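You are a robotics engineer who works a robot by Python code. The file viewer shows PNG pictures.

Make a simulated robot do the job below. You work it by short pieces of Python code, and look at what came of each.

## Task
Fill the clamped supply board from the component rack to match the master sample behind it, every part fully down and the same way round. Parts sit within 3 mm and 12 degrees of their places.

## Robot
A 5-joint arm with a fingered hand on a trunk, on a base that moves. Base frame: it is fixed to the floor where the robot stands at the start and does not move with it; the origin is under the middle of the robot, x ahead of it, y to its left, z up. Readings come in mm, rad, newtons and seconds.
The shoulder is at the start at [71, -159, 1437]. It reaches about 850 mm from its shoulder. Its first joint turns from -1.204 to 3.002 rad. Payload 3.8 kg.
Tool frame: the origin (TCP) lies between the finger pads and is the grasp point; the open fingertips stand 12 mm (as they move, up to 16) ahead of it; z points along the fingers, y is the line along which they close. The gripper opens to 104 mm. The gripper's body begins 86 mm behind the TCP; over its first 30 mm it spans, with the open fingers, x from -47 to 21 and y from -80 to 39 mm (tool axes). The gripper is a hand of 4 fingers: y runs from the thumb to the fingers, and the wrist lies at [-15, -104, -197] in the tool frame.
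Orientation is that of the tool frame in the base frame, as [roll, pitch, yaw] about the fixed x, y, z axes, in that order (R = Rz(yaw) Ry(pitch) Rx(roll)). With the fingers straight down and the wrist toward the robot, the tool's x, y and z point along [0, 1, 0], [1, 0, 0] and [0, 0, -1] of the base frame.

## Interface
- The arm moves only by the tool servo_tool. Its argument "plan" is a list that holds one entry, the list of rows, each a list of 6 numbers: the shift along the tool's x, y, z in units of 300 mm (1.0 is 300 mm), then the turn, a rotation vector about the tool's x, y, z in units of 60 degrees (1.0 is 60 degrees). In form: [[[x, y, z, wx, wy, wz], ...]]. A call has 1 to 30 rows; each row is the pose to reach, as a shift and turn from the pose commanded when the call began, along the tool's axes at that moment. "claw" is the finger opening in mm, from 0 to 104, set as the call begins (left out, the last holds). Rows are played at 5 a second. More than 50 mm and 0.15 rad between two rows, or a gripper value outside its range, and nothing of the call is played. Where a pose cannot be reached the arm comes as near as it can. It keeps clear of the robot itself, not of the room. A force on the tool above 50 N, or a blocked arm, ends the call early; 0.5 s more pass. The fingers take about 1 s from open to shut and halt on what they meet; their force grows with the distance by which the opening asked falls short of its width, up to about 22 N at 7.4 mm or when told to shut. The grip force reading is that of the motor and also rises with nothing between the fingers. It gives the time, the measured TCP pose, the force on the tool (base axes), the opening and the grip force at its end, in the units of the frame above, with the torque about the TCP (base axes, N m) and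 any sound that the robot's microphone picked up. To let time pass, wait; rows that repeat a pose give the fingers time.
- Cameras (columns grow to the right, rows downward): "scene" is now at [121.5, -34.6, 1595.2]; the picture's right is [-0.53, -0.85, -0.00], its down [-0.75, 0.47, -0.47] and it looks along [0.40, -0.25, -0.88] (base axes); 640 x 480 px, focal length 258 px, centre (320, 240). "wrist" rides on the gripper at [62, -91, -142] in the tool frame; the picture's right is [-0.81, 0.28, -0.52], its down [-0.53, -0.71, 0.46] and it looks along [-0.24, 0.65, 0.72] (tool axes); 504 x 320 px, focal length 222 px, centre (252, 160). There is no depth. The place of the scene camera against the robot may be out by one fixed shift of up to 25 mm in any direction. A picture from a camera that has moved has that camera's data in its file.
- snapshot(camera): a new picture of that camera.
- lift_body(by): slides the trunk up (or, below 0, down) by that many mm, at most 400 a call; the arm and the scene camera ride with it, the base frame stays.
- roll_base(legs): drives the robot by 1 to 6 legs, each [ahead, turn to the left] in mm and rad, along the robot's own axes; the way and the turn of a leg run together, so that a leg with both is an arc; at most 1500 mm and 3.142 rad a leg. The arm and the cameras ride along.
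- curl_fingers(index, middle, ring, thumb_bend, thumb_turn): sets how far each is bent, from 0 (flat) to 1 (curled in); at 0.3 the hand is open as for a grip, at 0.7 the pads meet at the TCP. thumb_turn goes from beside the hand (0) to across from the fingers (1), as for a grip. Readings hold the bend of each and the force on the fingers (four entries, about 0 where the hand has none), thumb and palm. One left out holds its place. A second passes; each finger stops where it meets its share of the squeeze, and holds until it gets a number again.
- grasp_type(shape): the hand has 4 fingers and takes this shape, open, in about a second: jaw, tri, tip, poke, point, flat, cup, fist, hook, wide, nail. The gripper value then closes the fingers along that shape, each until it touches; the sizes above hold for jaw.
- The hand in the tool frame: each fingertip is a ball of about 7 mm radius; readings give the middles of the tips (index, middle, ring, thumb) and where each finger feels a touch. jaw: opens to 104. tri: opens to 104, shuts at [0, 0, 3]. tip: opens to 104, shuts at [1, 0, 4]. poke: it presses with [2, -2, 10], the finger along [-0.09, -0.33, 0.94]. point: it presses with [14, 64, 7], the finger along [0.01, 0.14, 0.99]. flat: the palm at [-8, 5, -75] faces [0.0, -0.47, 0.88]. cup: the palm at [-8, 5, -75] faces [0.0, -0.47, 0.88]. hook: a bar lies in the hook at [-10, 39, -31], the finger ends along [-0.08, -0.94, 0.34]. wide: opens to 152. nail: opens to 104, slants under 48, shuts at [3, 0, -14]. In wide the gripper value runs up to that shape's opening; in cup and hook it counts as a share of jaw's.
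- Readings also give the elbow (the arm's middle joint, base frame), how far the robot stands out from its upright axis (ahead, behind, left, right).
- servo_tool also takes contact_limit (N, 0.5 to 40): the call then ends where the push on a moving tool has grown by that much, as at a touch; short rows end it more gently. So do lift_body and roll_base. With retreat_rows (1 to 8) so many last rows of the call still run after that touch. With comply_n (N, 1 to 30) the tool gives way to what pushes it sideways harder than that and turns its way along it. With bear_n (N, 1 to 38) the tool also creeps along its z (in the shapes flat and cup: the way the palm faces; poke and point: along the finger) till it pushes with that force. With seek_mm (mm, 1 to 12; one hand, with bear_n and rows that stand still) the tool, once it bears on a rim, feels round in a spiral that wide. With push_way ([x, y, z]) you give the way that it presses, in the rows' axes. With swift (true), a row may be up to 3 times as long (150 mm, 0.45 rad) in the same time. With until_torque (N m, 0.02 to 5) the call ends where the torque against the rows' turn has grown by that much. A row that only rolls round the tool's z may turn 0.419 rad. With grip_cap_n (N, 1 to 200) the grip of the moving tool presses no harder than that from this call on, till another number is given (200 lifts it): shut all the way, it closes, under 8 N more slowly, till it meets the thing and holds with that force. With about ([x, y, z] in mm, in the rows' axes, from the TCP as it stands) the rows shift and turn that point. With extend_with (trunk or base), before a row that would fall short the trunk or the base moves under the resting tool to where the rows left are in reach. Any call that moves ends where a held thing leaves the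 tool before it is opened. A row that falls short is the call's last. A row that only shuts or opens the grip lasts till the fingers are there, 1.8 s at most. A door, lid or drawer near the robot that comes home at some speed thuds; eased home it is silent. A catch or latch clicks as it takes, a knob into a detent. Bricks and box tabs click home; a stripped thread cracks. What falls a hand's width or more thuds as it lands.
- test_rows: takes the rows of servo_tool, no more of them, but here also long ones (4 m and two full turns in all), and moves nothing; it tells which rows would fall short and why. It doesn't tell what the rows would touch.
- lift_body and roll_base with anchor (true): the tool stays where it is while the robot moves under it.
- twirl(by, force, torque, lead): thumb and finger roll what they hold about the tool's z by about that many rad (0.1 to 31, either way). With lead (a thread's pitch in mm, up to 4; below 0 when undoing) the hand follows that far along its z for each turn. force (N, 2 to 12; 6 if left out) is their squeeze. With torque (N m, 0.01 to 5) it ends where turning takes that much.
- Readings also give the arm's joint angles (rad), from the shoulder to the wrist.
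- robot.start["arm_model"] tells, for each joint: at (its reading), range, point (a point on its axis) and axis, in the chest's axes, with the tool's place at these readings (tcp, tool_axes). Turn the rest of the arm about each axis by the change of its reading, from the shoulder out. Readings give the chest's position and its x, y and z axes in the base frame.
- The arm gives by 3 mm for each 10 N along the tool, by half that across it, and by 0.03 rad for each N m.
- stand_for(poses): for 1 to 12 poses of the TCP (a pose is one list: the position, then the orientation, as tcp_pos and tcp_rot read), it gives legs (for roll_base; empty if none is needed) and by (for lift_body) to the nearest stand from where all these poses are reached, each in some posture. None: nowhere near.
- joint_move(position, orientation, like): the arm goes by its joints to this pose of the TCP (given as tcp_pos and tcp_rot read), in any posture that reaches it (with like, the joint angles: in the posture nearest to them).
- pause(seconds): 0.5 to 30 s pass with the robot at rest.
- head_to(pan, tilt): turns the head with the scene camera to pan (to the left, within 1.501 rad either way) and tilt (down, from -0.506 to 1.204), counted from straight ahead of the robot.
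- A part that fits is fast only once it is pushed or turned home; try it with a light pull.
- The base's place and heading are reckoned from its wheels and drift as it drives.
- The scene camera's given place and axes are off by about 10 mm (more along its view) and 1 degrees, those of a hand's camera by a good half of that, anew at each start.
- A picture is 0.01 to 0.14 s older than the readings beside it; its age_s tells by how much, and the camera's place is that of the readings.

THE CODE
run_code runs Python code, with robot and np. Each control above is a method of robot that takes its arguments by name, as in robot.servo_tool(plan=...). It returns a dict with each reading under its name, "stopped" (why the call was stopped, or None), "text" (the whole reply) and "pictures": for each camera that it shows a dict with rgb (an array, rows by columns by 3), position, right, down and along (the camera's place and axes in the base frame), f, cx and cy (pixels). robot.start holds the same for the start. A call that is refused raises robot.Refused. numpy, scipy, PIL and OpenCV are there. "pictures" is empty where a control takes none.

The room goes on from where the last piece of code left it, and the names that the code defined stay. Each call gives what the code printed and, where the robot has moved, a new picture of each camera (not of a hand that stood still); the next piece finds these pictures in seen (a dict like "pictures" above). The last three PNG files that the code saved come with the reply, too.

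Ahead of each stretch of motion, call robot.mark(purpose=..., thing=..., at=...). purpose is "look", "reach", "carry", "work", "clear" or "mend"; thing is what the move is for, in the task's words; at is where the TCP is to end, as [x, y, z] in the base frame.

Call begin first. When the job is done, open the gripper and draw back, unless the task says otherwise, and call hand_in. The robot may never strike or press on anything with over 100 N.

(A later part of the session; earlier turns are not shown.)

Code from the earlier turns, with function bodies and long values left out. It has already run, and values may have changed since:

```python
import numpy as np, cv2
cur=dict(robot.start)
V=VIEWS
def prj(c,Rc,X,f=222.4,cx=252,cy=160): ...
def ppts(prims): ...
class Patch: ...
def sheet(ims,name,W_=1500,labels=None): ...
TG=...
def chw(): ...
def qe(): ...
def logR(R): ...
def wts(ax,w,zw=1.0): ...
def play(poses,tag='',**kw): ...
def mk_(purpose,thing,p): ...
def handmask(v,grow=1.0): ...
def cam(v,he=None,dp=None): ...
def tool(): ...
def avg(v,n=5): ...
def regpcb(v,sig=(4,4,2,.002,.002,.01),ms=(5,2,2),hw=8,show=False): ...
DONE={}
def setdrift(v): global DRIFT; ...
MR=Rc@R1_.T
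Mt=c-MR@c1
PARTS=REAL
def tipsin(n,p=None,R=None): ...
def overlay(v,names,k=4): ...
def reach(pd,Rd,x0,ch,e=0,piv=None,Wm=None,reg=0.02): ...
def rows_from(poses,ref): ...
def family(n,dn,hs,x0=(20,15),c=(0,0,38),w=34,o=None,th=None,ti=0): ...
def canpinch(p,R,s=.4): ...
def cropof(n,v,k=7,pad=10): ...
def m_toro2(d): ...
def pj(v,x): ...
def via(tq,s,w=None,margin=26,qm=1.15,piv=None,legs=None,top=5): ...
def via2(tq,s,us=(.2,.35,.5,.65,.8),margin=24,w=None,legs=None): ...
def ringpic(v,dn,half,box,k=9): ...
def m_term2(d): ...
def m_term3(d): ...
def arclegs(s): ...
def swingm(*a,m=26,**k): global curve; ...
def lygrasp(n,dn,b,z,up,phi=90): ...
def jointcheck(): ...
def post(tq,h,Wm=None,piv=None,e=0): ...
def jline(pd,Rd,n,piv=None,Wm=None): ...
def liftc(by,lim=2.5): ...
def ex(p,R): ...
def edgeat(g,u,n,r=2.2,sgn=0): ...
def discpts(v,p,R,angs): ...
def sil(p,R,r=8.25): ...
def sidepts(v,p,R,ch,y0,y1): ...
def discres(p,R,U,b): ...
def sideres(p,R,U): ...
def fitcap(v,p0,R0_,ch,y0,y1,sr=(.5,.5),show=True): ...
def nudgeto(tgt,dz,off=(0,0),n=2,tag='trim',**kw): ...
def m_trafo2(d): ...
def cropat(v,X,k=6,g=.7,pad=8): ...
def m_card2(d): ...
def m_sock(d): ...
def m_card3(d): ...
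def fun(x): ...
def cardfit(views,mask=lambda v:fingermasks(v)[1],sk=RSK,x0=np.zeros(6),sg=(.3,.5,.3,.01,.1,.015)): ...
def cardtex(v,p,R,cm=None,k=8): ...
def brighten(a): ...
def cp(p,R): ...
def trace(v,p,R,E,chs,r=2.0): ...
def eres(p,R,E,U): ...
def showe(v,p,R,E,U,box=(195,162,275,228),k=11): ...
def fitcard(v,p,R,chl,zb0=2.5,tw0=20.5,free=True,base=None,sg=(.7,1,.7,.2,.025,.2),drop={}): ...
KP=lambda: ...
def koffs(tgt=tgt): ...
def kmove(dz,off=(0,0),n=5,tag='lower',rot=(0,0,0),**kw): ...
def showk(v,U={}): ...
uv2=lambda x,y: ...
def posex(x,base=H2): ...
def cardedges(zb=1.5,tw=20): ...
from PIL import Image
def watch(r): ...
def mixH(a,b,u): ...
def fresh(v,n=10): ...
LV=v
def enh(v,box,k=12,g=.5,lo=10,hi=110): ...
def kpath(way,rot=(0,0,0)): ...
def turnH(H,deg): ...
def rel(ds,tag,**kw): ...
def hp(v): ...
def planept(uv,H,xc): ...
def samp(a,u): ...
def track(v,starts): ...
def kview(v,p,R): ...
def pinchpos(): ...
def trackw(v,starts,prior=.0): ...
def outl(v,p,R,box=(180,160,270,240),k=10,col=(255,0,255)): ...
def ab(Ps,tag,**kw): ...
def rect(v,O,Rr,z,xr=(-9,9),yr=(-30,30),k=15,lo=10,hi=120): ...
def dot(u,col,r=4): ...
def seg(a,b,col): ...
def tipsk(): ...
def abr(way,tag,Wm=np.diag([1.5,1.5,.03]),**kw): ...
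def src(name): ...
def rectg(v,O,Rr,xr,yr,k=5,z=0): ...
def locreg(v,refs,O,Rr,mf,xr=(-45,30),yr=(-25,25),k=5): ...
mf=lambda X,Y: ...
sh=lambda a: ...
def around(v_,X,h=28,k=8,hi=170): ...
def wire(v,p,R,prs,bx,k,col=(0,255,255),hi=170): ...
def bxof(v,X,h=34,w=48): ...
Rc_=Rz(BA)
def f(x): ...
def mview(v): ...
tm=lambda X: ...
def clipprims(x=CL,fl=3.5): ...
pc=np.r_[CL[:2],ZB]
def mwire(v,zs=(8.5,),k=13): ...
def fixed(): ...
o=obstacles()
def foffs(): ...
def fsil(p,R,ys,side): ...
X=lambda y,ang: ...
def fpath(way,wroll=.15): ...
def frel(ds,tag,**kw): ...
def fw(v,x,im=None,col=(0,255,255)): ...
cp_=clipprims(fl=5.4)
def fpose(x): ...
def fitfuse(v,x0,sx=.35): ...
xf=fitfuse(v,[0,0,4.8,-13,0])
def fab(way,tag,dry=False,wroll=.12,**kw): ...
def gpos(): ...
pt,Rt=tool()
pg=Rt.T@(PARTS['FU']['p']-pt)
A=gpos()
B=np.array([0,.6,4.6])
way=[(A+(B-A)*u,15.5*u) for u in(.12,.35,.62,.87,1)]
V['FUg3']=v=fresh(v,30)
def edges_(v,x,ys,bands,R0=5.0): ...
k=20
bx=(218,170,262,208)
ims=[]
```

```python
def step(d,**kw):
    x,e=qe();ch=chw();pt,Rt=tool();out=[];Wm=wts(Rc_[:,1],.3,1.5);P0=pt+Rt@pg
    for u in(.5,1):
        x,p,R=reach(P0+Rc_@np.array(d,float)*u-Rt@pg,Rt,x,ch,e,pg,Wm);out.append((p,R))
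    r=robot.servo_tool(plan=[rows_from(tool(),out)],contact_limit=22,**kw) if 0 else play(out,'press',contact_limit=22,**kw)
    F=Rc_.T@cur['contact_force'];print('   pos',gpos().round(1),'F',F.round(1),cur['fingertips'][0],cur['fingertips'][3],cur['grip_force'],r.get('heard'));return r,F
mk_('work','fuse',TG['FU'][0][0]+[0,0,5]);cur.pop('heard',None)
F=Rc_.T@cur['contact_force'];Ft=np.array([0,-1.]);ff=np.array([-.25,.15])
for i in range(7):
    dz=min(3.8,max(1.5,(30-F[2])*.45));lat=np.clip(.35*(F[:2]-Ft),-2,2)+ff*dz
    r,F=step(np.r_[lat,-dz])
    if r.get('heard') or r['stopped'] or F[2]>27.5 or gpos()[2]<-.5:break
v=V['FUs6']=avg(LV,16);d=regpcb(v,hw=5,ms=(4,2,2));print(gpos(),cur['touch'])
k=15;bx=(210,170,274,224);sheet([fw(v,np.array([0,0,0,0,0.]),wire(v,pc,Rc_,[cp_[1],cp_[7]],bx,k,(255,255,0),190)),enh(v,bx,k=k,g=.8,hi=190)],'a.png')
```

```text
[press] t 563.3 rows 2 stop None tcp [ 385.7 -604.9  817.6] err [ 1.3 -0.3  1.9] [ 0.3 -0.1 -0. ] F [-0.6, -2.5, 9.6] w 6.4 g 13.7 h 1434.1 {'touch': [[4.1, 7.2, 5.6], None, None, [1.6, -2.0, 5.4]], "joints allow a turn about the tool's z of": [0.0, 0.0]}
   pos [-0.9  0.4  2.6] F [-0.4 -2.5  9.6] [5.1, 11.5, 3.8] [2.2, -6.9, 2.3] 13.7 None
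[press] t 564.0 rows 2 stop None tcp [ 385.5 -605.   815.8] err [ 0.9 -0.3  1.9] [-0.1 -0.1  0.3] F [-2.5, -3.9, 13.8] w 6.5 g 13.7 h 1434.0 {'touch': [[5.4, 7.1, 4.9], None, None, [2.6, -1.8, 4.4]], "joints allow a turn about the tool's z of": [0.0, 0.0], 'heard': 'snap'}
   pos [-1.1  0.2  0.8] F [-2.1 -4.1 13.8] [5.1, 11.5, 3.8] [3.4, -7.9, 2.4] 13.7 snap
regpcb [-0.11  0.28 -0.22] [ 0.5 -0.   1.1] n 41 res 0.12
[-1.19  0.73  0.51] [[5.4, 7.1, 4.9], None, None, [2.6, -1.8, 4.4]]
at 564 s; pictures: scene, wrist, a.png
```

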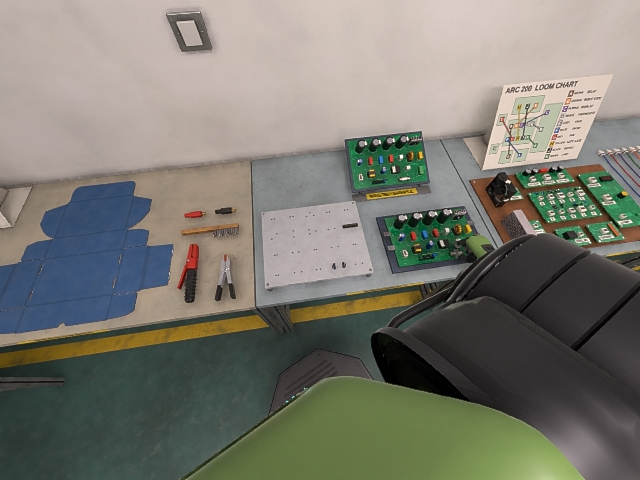

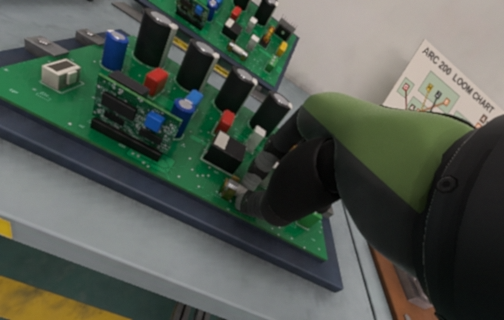

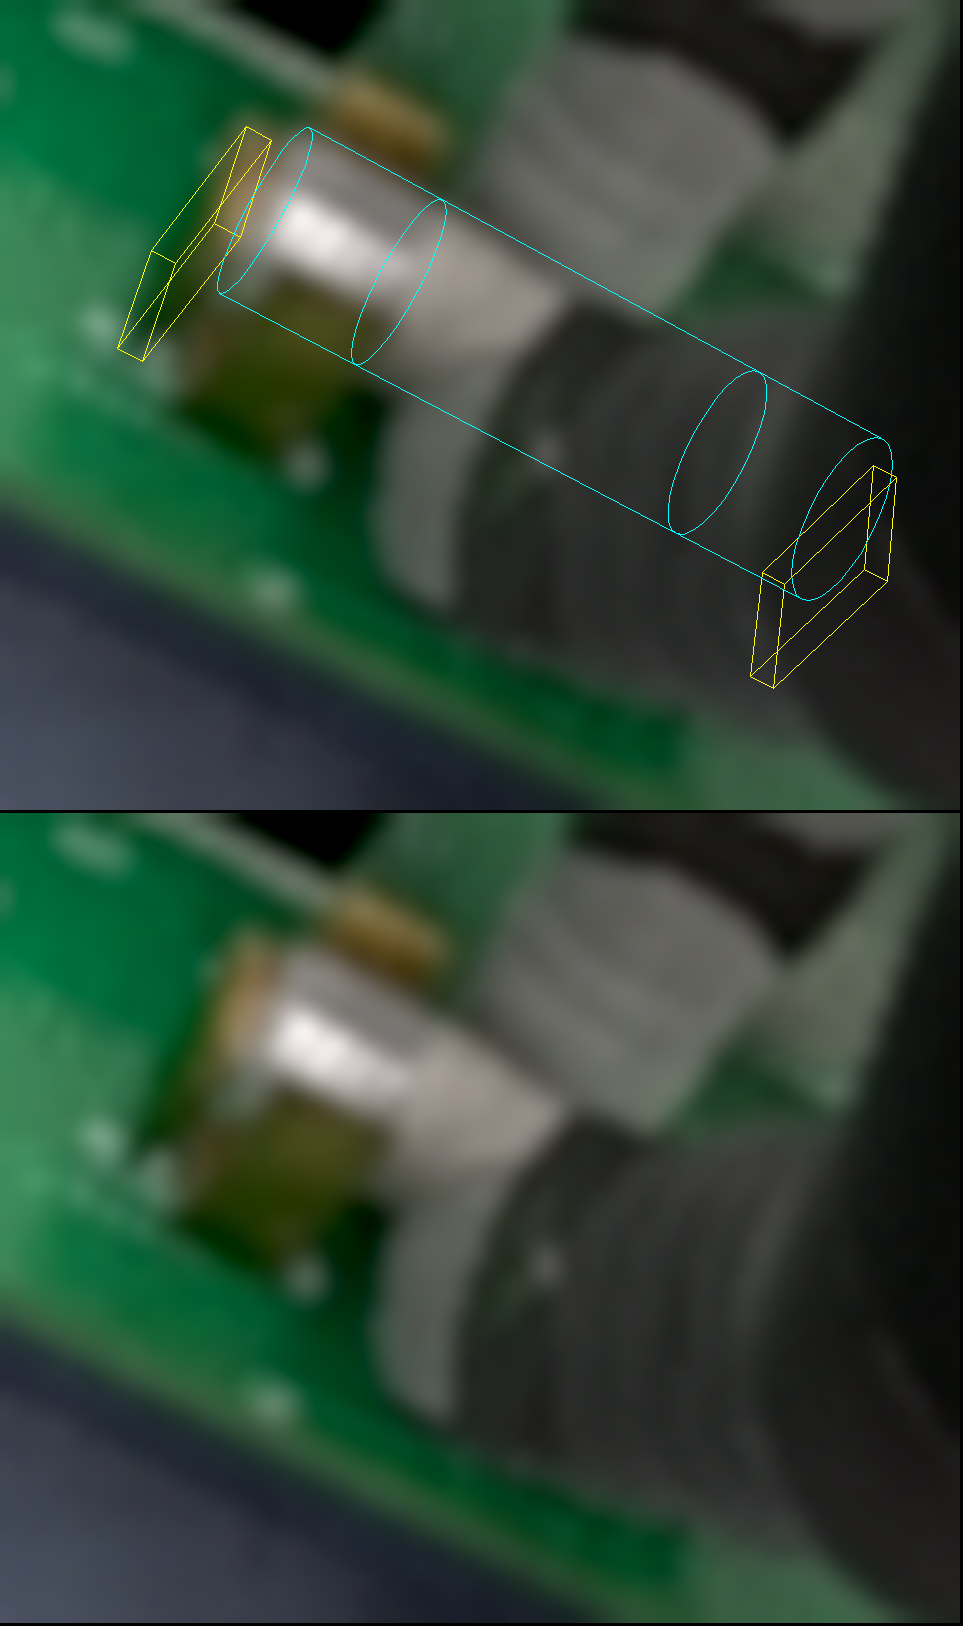

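```python
import inspect,dis
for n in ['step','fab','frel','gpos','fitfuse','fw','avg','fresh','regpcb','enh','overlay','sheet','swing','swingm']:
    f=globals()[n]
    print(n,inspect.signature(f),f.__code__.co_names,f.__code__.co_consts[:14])
print(pg if 'pg' in globals() else None, tool()[0], tool()[1].round(3), TG['FU'], bx,k)
```

```text
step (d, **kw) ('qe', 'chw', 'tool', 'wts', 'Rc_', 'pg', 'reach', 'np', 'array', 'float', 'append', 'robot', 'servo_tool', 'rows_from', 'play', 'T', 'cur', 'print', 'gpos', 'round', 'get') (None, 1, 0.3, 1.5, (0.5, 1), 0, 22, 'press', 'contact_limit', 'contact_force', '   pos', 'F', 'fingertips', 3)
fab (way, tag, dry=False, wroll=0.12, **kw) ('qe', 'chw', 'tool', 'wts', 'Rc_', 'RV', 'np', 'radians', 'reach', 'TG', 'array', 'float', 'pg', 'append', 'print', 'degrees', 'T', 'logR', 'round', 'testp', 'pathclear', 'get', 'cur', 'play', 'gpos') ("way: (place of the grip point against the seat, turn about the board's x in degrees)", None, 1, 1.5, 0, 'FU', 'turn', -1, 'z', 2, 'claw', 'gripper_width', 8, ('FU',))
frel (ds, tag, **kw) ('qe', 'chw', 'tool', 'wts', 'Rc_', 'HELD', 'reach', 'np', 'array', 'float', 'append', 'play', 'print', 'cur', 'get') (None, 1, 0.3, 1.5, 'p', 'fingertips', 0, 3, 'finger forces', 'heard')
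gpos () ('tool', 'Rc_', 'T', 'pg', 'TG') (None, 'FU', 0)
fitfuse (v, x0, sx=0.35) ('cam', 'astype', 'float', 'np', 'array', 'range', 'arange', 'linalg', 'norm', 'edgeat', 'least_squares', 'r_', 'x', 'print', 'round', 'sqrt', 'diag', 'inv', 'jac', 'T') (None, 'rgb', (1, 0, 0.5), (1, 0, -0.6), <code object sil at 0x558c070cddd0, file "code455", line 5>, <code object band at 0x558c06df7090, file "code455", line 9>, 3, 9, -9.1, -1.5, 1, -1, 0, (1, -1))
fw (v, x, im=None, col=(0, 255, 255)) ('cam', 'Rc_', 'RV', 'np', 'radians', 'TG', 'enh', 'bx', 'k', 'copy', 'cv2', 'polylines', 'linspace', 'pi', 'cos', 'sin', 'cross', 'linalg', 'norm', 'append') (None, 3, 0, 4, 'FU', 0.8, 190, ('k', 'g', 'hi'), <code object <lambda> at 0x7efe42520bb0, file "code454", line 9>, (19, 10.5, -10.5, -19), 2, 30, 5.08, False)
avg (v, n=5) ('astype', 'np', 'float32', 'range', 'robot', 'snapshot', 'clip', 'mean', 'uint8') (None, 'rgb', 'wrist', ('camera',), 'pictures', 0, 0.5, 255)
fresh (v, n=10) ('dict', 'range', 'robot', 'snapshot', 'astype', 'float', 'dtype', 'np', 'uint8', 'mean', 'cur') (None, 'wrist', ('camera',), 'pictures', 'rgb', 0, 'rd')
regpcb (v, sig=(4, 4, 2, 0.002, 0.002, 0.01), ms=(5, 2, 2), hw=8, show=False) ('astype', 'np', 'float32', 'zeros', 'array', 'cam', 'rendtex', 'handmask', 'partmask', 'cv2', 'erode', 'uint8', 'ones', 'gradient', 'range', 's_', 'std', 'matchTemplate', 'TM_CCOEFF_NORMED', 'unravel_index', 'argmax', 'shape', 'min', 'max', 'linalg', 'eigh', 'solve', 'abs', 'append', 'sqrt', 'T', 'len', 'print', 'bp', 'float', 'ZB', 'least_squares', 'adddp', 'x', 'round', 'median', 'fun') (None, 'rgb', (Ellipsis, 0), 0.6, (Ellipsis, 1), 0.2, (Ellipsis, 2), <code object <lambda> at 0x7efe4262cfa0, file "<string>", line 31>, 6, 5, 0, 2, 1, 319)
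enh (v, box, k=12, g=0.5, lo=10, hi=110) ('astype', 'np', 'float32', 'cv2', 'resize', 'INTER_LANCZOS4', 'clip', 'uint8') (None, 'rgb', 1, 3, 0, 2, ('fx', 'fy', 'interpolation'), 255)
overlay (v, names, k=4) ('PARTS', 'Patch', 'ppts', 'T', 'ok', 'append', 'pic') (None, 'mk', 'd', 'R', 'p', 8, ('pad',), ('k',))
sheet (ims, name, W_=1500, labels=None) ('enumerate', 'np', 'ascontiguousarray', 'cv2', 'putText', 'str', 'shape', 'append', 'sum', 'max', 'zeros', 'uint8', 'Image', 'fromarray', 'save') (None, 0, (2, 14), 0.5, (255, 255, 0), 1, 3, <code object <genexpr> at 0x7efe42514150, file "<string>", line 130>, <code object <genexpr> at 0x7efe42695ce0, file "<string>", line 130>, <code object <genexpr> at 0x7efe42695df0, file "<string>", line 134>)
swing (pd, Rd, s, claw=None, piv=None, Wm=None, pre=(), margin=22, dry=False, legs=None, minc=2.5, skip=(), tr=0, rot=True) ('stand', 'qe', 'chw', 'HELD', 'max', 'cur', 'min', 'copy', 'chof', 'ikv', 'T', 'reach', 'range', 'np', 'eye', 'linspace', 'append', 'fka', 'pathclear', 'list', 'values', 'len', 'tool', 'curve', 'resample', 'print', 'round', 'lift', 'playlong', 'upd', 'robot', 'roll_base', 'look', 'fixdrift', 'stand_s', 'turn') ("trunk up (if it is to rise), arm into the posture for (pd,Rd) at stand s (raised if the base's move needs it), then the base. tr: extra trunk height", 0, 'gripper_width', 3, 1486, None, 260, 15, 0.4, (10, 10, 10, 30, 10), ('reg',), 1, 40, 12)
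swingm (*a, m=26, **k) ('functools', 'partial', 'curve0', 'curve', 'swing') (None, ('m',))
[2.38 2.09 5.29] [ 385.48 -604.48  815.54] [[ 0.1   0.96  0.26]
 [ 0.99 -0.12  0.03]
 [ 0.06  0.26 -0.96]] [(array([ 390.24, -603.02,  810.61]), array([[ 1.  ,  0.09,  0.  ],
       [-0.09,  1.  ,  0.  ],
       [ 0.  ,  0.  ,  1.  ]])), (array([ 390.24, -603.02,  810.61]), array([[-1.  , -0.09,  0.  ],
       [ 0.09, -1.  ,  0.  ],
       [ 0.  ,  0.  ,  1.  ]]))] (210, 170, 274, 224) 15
at 564 s; pictures: none, as the robot has not moved
```

```python
cur.pop('heard',None)
print(PARTS['FU'].keys() if 'FU' in PARTS else None, gpos())
mk_('clear','fuse',tool()[0]+[0,-14,40])
step([-0.4,-1.2,5.3])
print(cur['contact_force'],cur['finger forces'],cur['gripper_width'])
```

```text
dict_keys(['mk', 'd', 'p', 'R']) [-1.19  0.73  0.51]
[press] t 564.8 rows 2 stop None tcp [ 385.2 -604.   817. ] err [ 0.1  1.7 -3.9] [-0.   0.2 -0.3] F [2.4, -4.4, 1.6] w 6.4 g 13.8 h 1434.3 {'touch': [[5.2, 6.4, 4.7], None, None, [2.6, -1.7, 4.9]], "joints allow a turn about the tool's z of": [0.0, 0.0]}
   pos [-1.6  1.2  1.9] F [ 2.8 -4.2  1.6] [5.1, 11.5, 3.8] [2.9, -5.3, 2.6] 13.8 None
[2.4, -4.4, 1.6] [13.5, 0.1, 0.1, 0.1, 8.5, 0.1] 6.4
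at 565 s; pictures: scene, wrist
```

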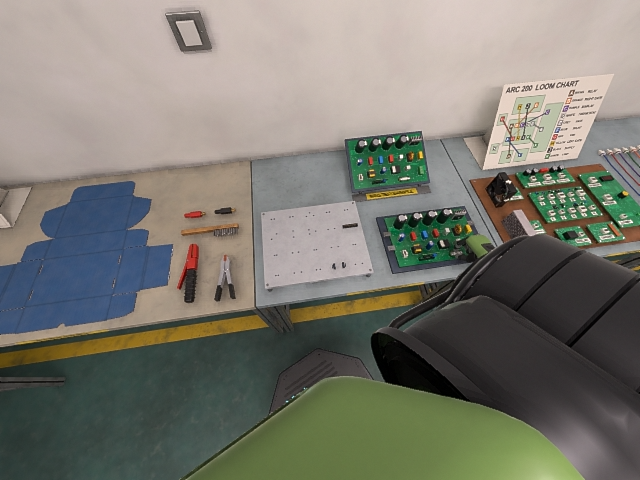

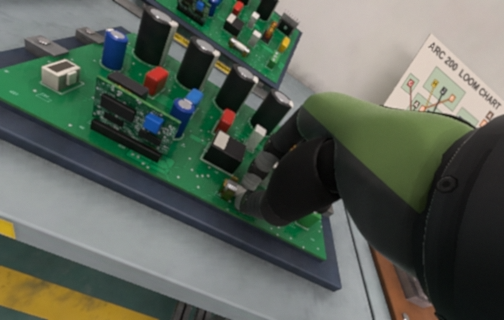

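```python
PARTS['FU']['p']=TG['FU'][0][0].copy();PARTS['FU']['R']=TG['FU'][0][1].copy();DONE['FU']='FU'
print(type(DONE),DONE)
g=gpos()
for w in (16,18,20):
    fab([(g+[0,0,0.3],0),(g+[0,0,0.6],0),(g+[0,0,1.5],0),(g+[0,-0.5,8],0),(g+[0,-5,18],0),(g+[0,-14,28],0)],'rel',dry=True,claw=w)
```

```text
<class 'dict'> {'FB': 'FB', 'FY': 'FY', 'RB': 'R2', 'RL': 'RL', 'WA': 'W2', 'RA': 'R1', 'WB': 'W1', 'E1': 'EA', 'CC': 'C4', 'HS': 'HS', 'CD': 'C3', 'CB': 'C2', 'CA': 'C1', 'TO': 'TO', 'TB': 'TB', 'E2': 'EB', 'TR': 'TR', 'KD': 'KD', 'CN': 'CN', 'FU': 'FU'}
turn [0.  4.1 0. ] z [ 0.16  0.06 -0.99] [-0.57  0.89  0.8   0.42  1.21] None {'pcb': (3.6, 0), 'clips': (4.2, 0), 'table': (13.0, 0)}
turn [0.  4.1 0. ] z [ 0.16  0.06 -0.99] [-0.57  0.89  0.8   0.42  1.21] None {'pcb': (3.8, 0), 'clips': (4.6, 0), 'WA': (12.6, 0)}
turn [0.  4.1 0. ] z [ 0.16  0.06 -0.99] [-0.57  0.89  0.8   0.42  1.21] None {'pcb': (4.0, 0), 'clips': (5.0, 0), 'WA': (12.0, 0)}
at 565 s; pictures: scene, wrist
```

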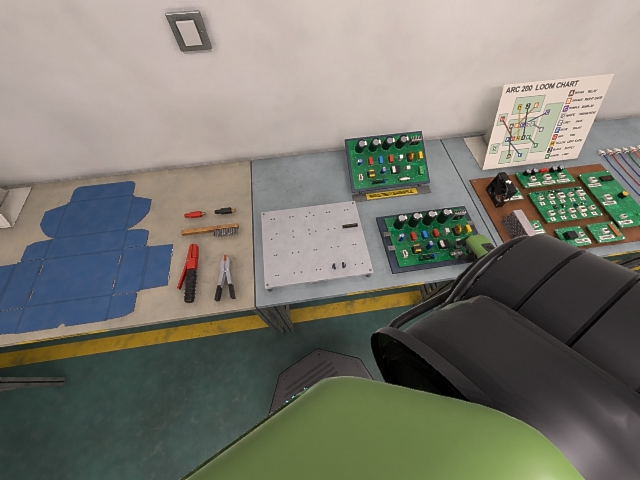

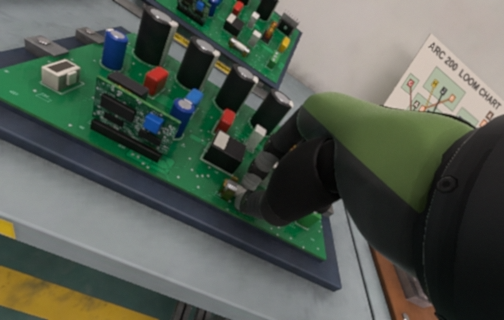

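```python
mk_('clear','fuse',tool()[0]+[0,-14,28])
fab([(g+[0,0,0.4],0),(g+[0,0,1.2],0),(g+[0,-0.5,7],0),(g+[0,-5,17],0),(g+[0,-14,28],0)],'rel',claw=20,grip_cap_n=200)
print(cur['gripper_width'],cur['finger forces'],cur.get('heard'))
```

```text
turn [0.  4.1 0. ] z [ 0.16  0.06 -0.99] [-0.57  0.89  0.8   0.42  1.21] None {'pcb': (4.1, 0), 'clips': (5.0, 0), 'WA': (12.0, 0)}
[rel] t 567.3 rows 5 stop None tcp [ 382.6 -618.   843.6] err [-1.7 -0.1 -1.6] [ 0.1 -0.1 -0.1] F [0.1, 0.6, 0.0] w 22.9 g 0.0 h 1434.1 {"joints allow a turn about the tool's z of": [0.0, 0.0]}
[ -3.27 -13.    28.3 ] [-0.4, 17.0, 4.5] [0.4, -18.3, 2.6] [0.0, 0.0, 0.0, 0.0, 0.1, 0.1] [0.  0.6 0. ] None
22.9 [0.0, 0.0, 0.0, 0.0, 0.1, 0.1] None
at 567 s; pictures: scene, wrist
```

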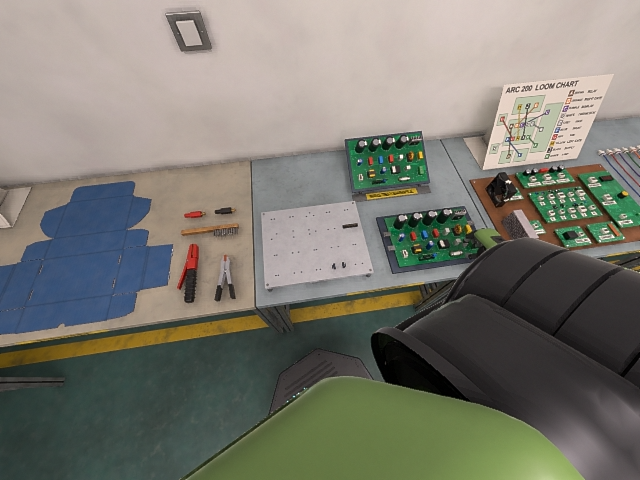

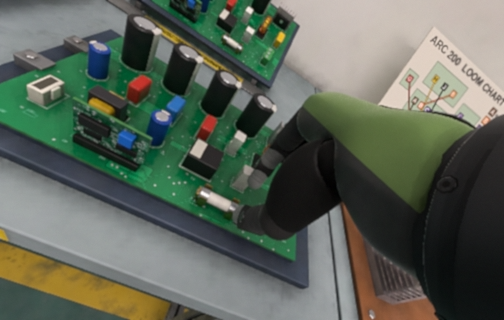

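```python
v=fresh(LV,12)
v2=regpcb(v,hw=5,ms=(4,2,2))
if isinstance(v2,dict): v=v2
V['FUd']=v
bx=(186,175,250,229);k=15
try:
    x=fitfuse(v,np.zeros(5))
except Exception as e:
    print('err',e);x=np.zeros(5)
print(x)
sheet([enh(v,bx,k=10,g=.7,hi=200),cv2.resize(fw(v,np.zeros(5)),None,fx=2/3,fy=2/3,interpolation=cv2.INTER_AREA)],'a.png')
```

```text
regpcb [ 0.4  -0.17  0.26] [-0.3  0.3  0. ] n 43 res 0.13
fuse across, along, height, tilt, yaw [ 0.    0.52 -0.71 -0.96 -0.03] sd [0.35 0.2  0.48 1.32 0.8 ] [ 0.14 -0.09]
[ 0.    0.52 -0.71 -0.96 -0.03]
at 567 s; pictures: a.png
```

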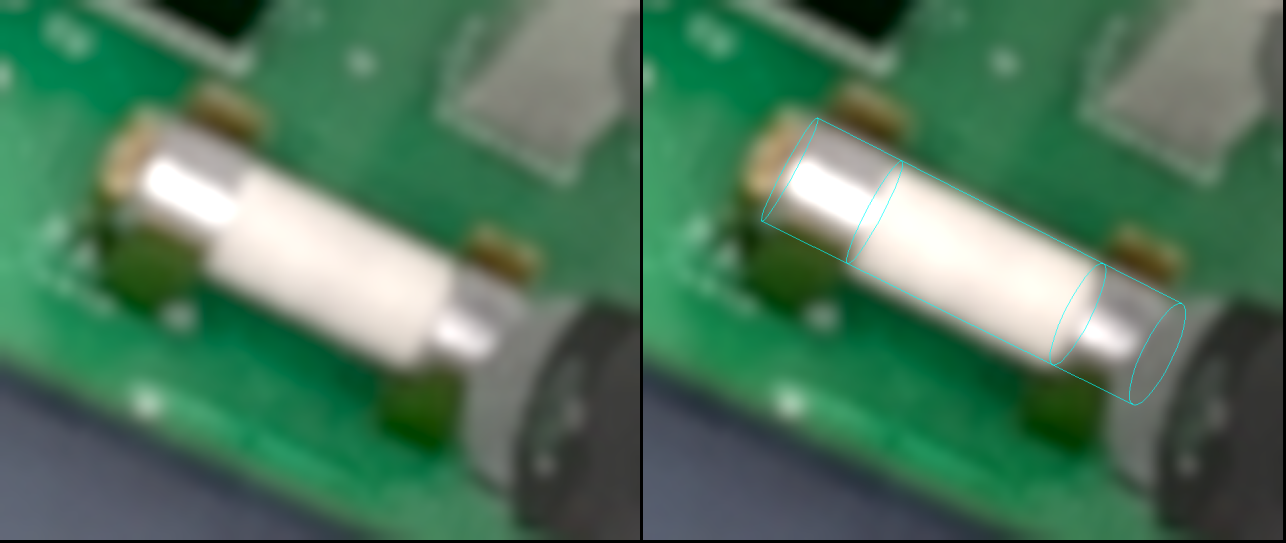

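```python
im=enh(v,(0,0,320,290),k=5,g=.6,hi=220)
Image.fromarray(im).save('a.png')
o=overlay(v,list(DONE.values()),k=5)
print(type(o),getattr(o,'shape',None))
print(list(V.keys()))
print(list(PARTS.keys()))
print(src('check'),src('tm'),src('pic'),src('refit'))
```

```text
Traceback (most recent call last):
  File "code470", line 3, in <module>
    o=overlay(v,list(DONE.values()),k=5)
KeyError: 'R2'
at 567 s; pictures: a.png
```

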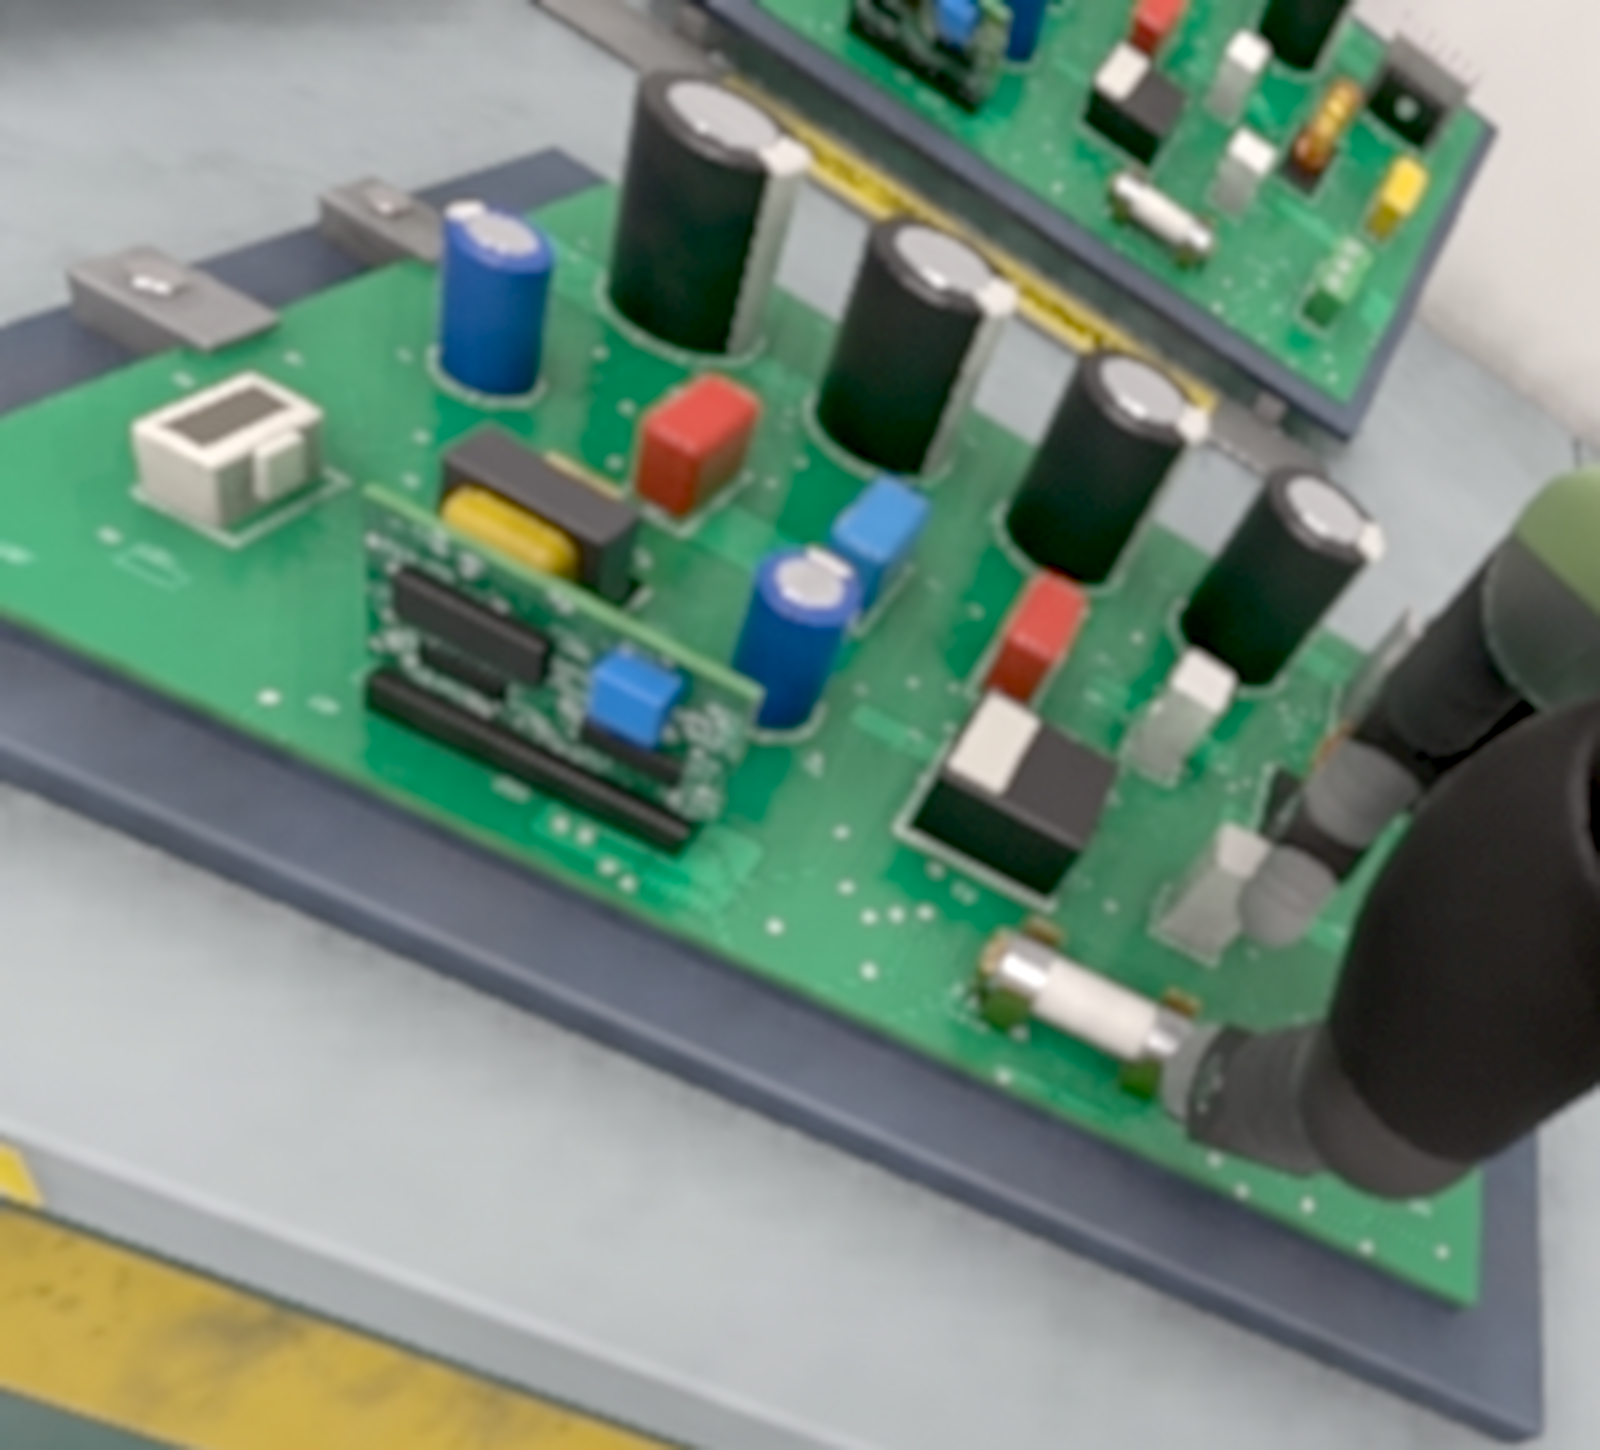

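```python
print(list(V.keys()))
print(list(PARTS.keys()))
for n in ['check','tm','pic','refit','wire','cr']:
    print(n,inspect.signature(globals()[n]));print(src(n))
o=overlay(v,list(DONE.keys()),k=5)
print(type(o),getattr(o,'shape',None))
```

```text
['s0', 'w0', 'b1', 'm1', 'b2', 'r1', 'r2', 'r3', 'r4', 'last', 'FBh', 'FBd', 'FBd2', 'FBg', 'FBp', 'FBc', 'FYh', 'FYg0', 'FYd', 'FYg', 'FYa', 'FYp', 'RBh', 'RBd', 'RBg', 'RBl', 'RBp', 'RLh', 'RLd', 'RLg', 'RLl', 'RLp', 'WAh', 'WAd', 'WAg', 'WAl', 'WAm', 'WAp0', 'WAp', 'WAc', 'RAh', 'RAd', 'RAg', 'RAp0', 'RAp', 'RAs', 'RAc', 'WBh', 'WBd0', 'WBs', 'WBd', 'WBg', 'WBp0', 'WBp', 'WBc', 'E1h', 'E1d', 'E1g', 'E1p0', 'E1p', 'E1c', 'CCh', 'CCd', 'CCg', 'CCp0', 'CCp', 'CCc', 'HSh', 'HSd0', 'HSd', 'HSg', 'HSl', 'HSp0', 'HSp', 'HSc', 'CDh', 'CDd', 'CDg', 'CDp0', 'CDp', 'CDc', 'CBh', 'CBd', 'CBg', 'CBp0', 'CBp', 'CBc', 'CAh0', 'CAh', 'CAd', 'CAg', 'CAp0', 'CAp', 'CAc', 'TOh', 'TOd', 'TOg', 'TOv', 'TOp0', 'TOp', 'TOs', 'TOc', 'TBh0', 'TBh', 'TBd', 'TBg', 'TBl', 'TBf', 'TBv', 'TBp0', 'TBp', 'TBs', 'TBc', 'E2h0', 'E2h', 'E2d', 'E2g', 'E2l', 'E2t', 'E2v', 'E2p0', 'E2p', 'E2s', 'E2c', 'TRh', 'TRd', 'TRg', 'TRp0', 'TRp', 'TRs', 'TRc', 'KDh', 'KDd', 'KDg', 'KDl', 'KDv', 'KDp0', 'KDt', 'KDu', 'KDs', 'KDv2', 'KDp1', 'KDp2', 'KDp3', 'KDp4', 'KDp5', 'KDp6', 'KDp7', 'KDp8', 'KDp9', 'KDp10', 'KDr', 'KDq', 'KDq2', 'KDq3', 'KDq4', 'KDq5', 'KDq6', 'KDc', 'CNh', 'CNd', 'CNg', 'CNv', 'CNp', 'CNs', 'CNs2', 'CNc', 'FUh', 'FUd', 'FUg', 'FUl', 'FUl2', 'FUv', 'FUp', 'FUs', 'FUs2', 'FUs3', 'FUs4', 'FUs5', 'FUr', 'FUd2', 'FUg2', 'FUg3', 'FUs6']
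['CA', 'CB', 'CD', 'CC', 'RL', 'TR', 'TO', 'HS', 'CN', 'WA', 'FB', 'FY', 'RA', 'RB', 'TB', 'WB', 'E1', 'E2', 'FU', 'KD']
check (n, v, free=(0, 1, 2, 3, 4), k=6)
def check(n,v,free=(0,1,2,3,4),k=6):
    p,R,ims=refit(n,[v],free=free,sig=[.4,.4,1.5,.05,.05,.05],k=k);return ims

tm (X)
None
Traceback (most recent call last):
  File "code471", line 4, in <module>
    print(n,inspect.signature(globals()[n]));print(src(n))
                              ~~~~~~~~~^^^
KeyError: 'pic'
at 567 s; pictures: none, as the robot has not moved
```

```python
def Mp(p,R):
    q=tm(np.array([p]))[0] if np.ndim(tm(np.array([p])))==2 else tm(p)
    ax=np.array([np.ravel(tm(np.array([p+R[:,i]])))-np.ravel(q) for i in range(3)]).T
    return np.ravel(q),ax
def prj(v,X):
    c,Rc=cam(v);Y=(np.atleast_2d(X)-c)@Rc;return np.c_[v['cx']+v['f']*Y[:,0]/Y[:,2],v['cy']+v['f']*Y[:,1]/Y[:,2]],Y[:,2]
print(Mp(PARTS['TO']['p'],PARTS['TO']['R']))
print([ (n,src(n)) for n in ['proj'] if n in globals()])
print(prj(v,PARTS['FU']['p']))
for n in PARTS: print(n,DONE[n],PARTS[n]['p'].round(1),np.degrees(logR(PARTS[n]['R'])).round(1),np.array(PARTS[n]['d']).round(1))
```

```text
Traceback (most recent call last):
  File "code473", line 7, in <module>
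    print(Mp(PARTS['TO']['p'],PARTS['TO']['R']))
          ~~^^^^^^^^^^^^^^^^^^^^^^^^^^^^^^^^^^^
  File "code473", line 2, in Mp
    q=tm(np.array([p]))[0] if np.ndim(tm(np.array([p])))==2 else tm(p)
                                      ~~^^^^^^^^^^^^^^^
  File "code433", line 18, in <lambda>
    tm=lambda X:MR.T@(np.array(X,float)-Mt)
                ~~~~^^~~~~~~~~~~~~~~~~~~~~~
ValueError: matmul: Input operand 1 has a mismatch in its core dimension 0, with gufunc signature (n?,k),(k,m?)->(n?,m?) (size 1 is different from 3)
at 567 s; pictures: none, as the robot has not moved
```

```python
def Mp(p,R): return tm(p),MR.T@R
def prj(v,X):
    c,Rc=cam(v);Y=(np.atleast_2d(X)-c)@Rc;return np.c_[v['cx']+v['f']*Y[:,0]/Y[:,2],v['cy']+v['f']*Y[:,1]/Y[:,2]],Y[:,2]
print(MR.round(3),Mt)
print(prj(v,PARTS['FU']['p']),prj(v,tm(PARTS['FU']['p'])))
for n in PARTS: print(n,DONE[n],PARTS[n]['p'].round(1),np.degrees(logR(PARTS[n]['R'])).round(1),np.array(PARTS[n]['d']).round(1))
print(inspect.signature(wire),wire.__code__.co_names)
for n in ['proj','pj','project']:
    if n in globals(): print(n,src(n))
```

```text
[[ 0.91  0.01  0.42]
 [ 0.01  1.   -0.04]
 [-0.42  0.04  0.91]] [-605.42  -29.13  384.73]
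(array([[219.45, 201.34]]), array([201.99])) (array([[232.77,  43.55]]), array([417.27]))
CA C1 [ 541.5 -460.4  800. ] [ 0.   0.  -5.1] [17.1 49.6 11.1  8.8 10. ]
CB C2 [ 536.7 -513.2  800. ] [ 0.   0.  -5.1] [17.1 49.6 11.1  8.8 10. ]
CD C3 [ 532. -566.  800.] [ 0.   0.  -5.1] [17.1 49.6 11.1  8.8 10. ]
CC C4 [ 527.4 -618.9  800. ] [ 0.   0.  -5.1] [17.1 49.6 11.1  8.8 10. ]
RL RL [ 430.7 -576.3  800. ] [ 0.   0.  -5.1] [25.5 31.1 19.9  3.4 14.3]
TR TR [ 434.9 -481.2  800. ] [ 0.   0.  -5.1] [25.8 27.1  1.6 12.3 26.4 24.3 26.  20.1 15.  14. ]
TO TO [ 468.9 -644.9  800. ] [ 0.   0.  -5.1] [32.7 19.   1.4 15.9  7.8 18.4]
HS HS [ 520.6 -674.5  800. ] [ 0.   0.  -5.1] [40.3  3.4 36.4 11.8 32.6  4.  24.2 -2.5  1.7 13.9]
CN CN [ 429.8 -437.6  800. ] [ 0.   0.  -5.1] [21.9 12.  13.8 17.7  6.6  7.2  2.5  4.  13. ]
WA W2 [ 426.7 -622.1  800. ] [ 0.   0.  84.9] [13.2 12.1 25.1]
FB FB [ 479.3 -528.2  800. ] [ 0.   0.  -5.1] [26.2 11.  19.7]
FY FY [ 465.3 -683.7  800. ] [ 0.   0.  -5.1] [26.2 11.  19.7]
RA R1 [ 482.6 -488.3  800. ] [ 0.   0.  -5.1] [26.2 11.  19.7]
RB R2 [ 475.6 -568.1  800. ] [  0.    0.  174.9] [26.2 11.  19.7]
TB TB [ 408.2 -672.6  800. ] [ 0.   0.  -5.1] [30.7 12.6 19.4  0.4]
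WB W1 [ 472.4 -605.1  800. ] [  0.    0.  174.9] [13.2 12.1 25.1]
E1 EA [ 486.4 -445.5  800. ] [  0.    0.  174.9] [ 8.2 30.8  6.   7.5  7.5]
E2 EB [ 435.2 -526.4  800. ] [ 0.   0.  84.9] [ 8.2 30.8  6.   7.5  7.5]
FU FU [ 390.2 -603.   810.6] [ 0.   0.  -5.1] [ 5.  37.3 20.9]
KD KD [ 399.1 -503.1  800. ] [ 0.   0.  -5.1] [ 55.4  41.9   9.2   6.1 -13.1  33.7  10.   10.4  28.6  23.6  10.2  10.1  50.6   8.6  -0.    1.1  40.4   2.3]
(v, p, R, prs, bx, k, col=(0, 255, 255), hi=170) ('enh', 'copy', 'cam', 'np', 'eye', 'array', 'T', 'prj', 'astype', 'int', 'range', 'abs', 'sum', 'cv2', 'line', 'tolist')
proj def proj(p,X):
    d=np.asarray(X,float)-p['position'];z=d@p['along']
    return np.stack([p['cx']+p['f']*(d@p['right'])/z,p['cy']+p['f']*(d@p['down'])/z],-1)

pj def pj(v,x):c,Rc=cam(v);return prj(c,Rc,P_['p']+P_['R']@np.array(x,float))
at 567 s; pictures: none, as the robot has not moved
```

```python
exec(src('prj'))
def pv(v,X):
    c,Rc=cam(v);X=np.atleast_2d(X);return prj(c,Rc,X),((X-c)@Rc)[:,2]
def visviews(n,master=False,keys=None,top=6):
    P_=PARTS[n];pr=P_['mk'](P_['d']);p,R=(Mp(P_['p'],P_['R']) if master else (P_['p'],P_['R']))
    X=ppts(pr)@R.T+p;out=[]
    for kk in keys or V:
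        w=V[kk]
        if not isinstance(w,dict) or 'rgb' not in w or w['rgb'].shape[1]!=504: continue
        try: uv,z=pv(w,X)
        except Exception: continue
        if z.min()<50 or uv[:,0].min()<3 or uv[:,0].max()>500 or uv[:,1].min()<3 or uv[:,1].max()>316: continue
        try:
            m=handmask(w);u=uv.round().astype(int);hid=np.mean(m[u[:,1],u[:,0]]==0) if m.mean()>.5 else np.mean(m[u[:,1],u[:,0]]>0)
        except Exception as e: hid=0
        c,_=cam(w);d=X.mean(0)-c;el=np.degrees(np.arcsin(-d@R[:,2]/np.linalg.norm(d)))
        out.append((kk,round(float(np.linalg.norm(d))),round(el),round(float(hid),2)))
    return out
keys=list(V);aft=lambda k0:keys[keys.index(k0):]
print('TO board',[a for a in visviews('TO',keys=aft('TOs')) if a[3]<.3])
print('TO master',sorted([a for a in visviews('TO',True) if a[3]<.2],key=lambda a:a[1])[:20])
```

```text
TO board [('TOc', 218, 59, 0.04), ('TBf', 610, 23, 0.0), ('TBv', 240, 39, 0.0), ('TBp0', 209, 27, 0.0), ('TBp', 208, 25, 0.0), ('TBs', 206, 24, 0.06), ('TBc', 216, 29, 0.0), ('E2t', 460, 31, 0.0), ('E2v', 301, 42, 0.0), ('E2p0', 273, 38, 0.0), ('E2p', 270, 37, 0.0), ('E2s', 266, 36, 0.0), ('E2c', 282, 38, 0.0), ('CNv', 385, 31, 0.0), ('CNc', 371, 26, 0.12)]
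TO master [('m1', 348, 54, 0.0), ('CDp', 389, 44, 0.0), ('CDp0', 390, 44, 0.0), ('CDc', 390, 45, 0.0), ('CCp', 399, 41, 0.19), ('HSc', 399, 48, 0.0), ('CCp0', 408, 46, 0.0), ('TOv', 409, 49, 0.0), ('RBp', 439, 40, 0.0), ('WBc', 441, 44, 0.0), ('E1p', 455, 38, 0.0), ('FBp', 460, 26, 0.0), ('FBc', 460, 24, 0.0), ('E1c', 464, 40, 0.0), ('E1p0', 479, 45, 0.0), ('TRp', 488, 40, 0.0), ('TRc', 489, 42, 0.0), ('TRs', 490, 39, 0.0), ('TRp0', 493, 41, 0.0), ('WAc', 516, 35, 0.0)]
at 567 s; pictures: none, as the robot has not moved
```

```python
def showp(n,kk,master=False,size=370,pad=8,hi=200):
    w=V[kk] if isinstance(kk,str) else kk
    P_=PARTS[n];pr=P_['mk'](P_['d']);p,R=(Mp(P_['p'],P_['R']) if master else (P_['p'],P_['R']))
    X=ppts(pr)@R.T+p;uv,z=pv(w,X);c=(uv.min(0)+uv.max(0))/2;h=int(np.ceil((uv.max(0)-uv.min(0)).max()/2*1.35))+2
    box=(int(c[0])-h,int(c[1])-h,int(c[0])+h,int(c[1])+h);box=(max(box[0],0),max(box[1],0),min(box[2],504),min(box[3],320))
    kq=max(2,int(size/(2*h)))
    a=enh(w,box,k=kq,g=.7,hi=hi)
    try: b=wire(w,p,R,pr,box,kq,hi=hi)
    except Exception as e: print('wire',e);b=a
    return a,b
ims=[]
for kk in ['TBp','TBc','E2s','TOc']: ims+=showp('TO',kk)
for kk in ['m1','CDp','HSc','FUd']: ims+=showp('TO',kk,True)
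sheet(ims,'a.png')
```

```text
wire 'R'
wire 'R'
wire 'R'
wire 'R'
wire 'R'
wire 'R'
wire 'R'
wire 'R'
at 567 s; pictures: a.png
```

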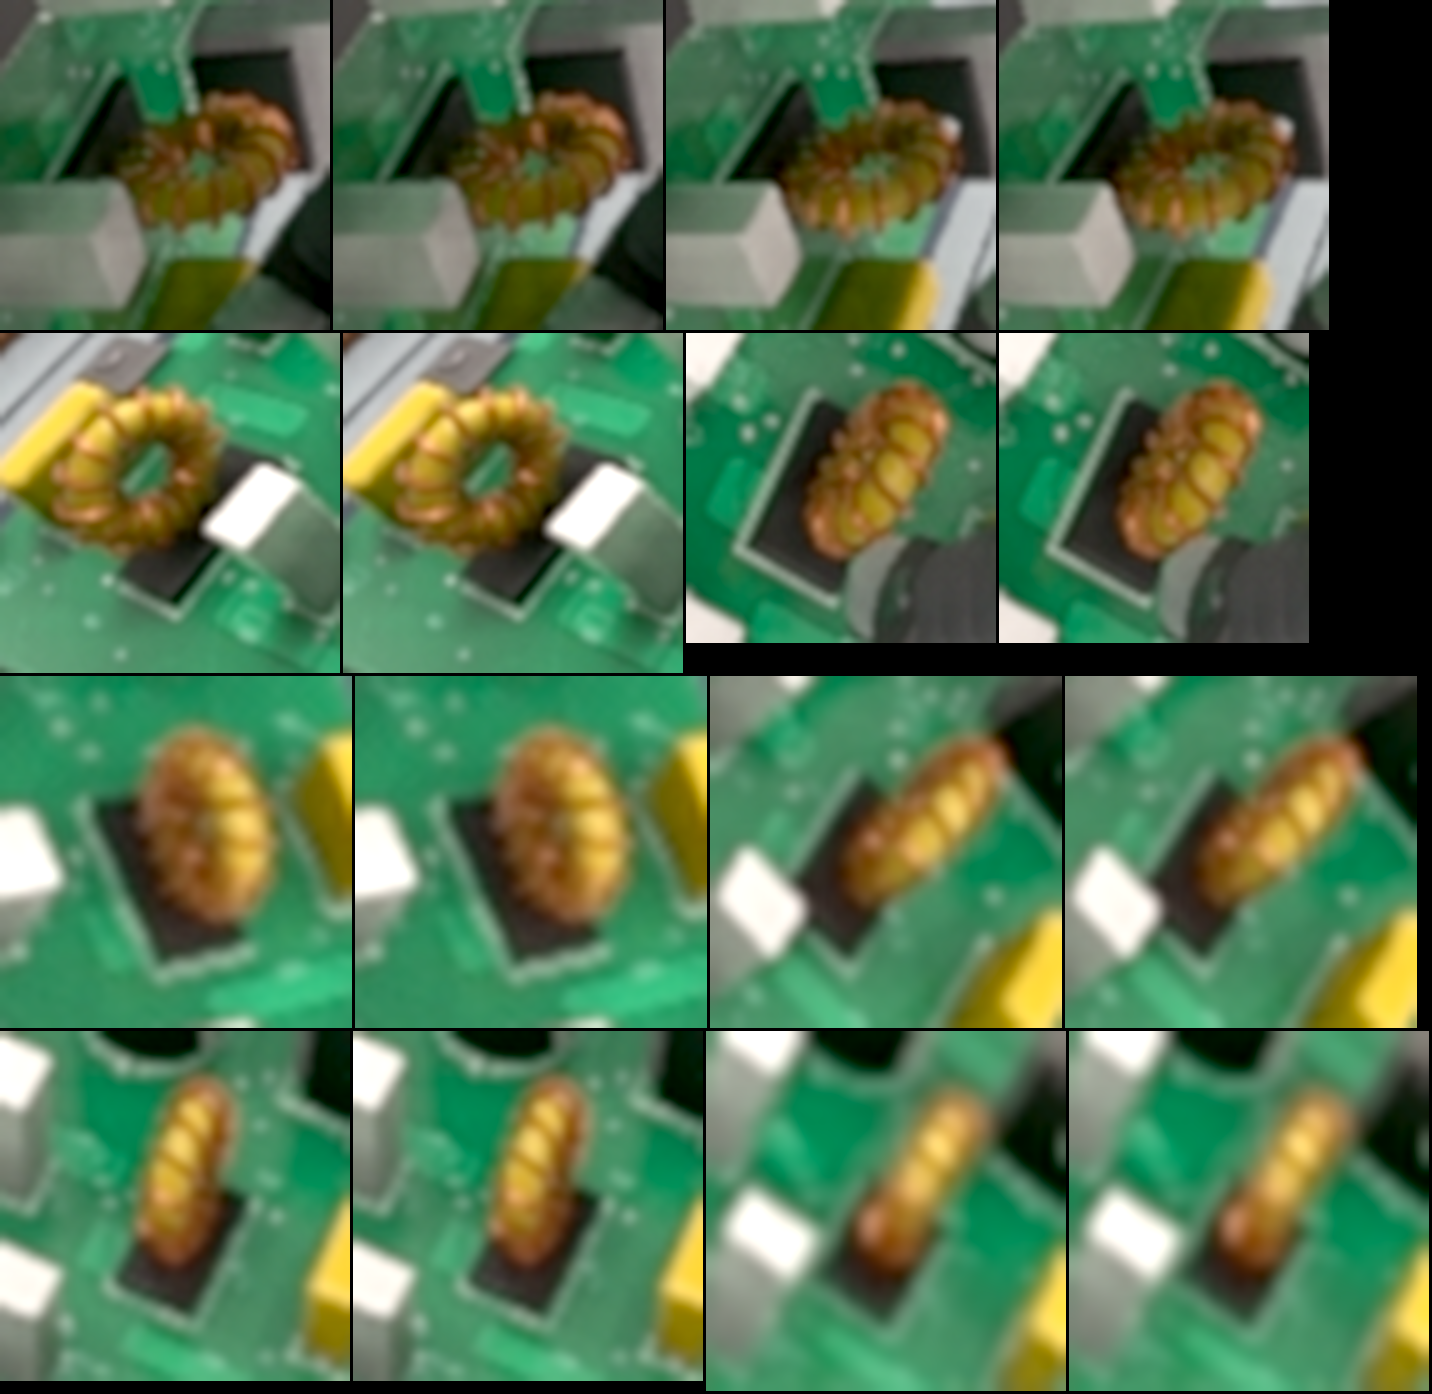

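```python
def mywire(w,p,R,pr,box,kq,hi=200,col=(0,255,255),extra=()):
    im=enh(w,box,k=kq,g=.7,hi=hi).copy()
    def L(X,col=col,closed=True):
        uv,_=pv(w,np.array(X)@R.T+p);u=((uv-box[:2]+.5)*kq-.5)
        cv2.polylines(im,[np.round(u*8).astype(np.int32)],closed,col,1,cv2.LINE_AA,3)
    for q in pr:
        if q['t']=='b':
            Q=np.eye(3) if q.get('R') is None else q['R']
            G=lambda a,b,c:q['c']+Q@(np.array([a,b,c])*q['s'])
            for s in(-1,1):L([G(-1,-1,s),G(1,-1,s),G(1,1,s),G(-1,1,s)])
            for a in(-1,1):
                for b in(-1,1):L([G(a,b,-1),G(a,b,1)],closed=False)
        else:
            t=np.linspace(0,6.283,40)
            for h in(-q['h'],q['h']):L(q['c']+np.roll(np.c_[q['r']*np.cos(t),q['r']*np.sin(t),h+0*t],(q['ax']+1)%3,1))
    for X,c_ in extra:L(X,c_)
    return im
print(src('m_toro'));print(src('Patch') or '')
print([(q['t'],np.round(q['c'],1),np.round(q.get('s',0),1),q.get('r'),q.get('h')) for q in m_toro2(PARTS['TO']['d'])][:8])
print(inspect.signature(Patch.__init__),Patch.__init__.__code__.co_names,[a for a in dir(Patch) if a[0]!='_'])
```

```text
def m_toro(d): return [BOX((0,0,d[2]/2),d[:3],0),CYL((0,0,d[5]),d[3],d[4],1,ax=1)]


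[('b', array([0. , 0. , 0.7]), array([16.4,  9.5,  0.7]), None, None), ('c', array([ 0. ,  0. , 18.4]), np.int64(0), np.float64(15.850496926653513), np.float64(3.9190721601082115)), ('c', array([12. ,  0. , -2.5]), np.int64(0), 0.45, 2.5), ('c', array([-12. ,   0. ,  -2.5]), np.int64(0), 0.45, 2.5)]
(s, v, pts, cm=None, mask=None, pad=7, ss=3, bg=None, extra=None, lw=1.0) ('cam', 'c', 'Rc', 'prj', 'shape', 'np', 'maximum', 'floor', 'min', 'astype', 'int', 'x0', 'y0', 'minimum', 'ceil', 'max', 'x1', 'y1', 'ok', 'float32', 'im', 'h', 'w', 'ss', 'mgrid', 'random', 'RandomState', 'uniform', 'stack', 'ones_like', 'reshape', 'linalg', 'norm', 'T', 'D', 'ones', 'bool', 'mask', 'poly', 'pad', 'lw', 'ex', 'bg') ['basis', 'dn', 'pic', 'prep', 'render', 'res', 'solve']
at 567 s; pictures: none, as the robot has not moved
```

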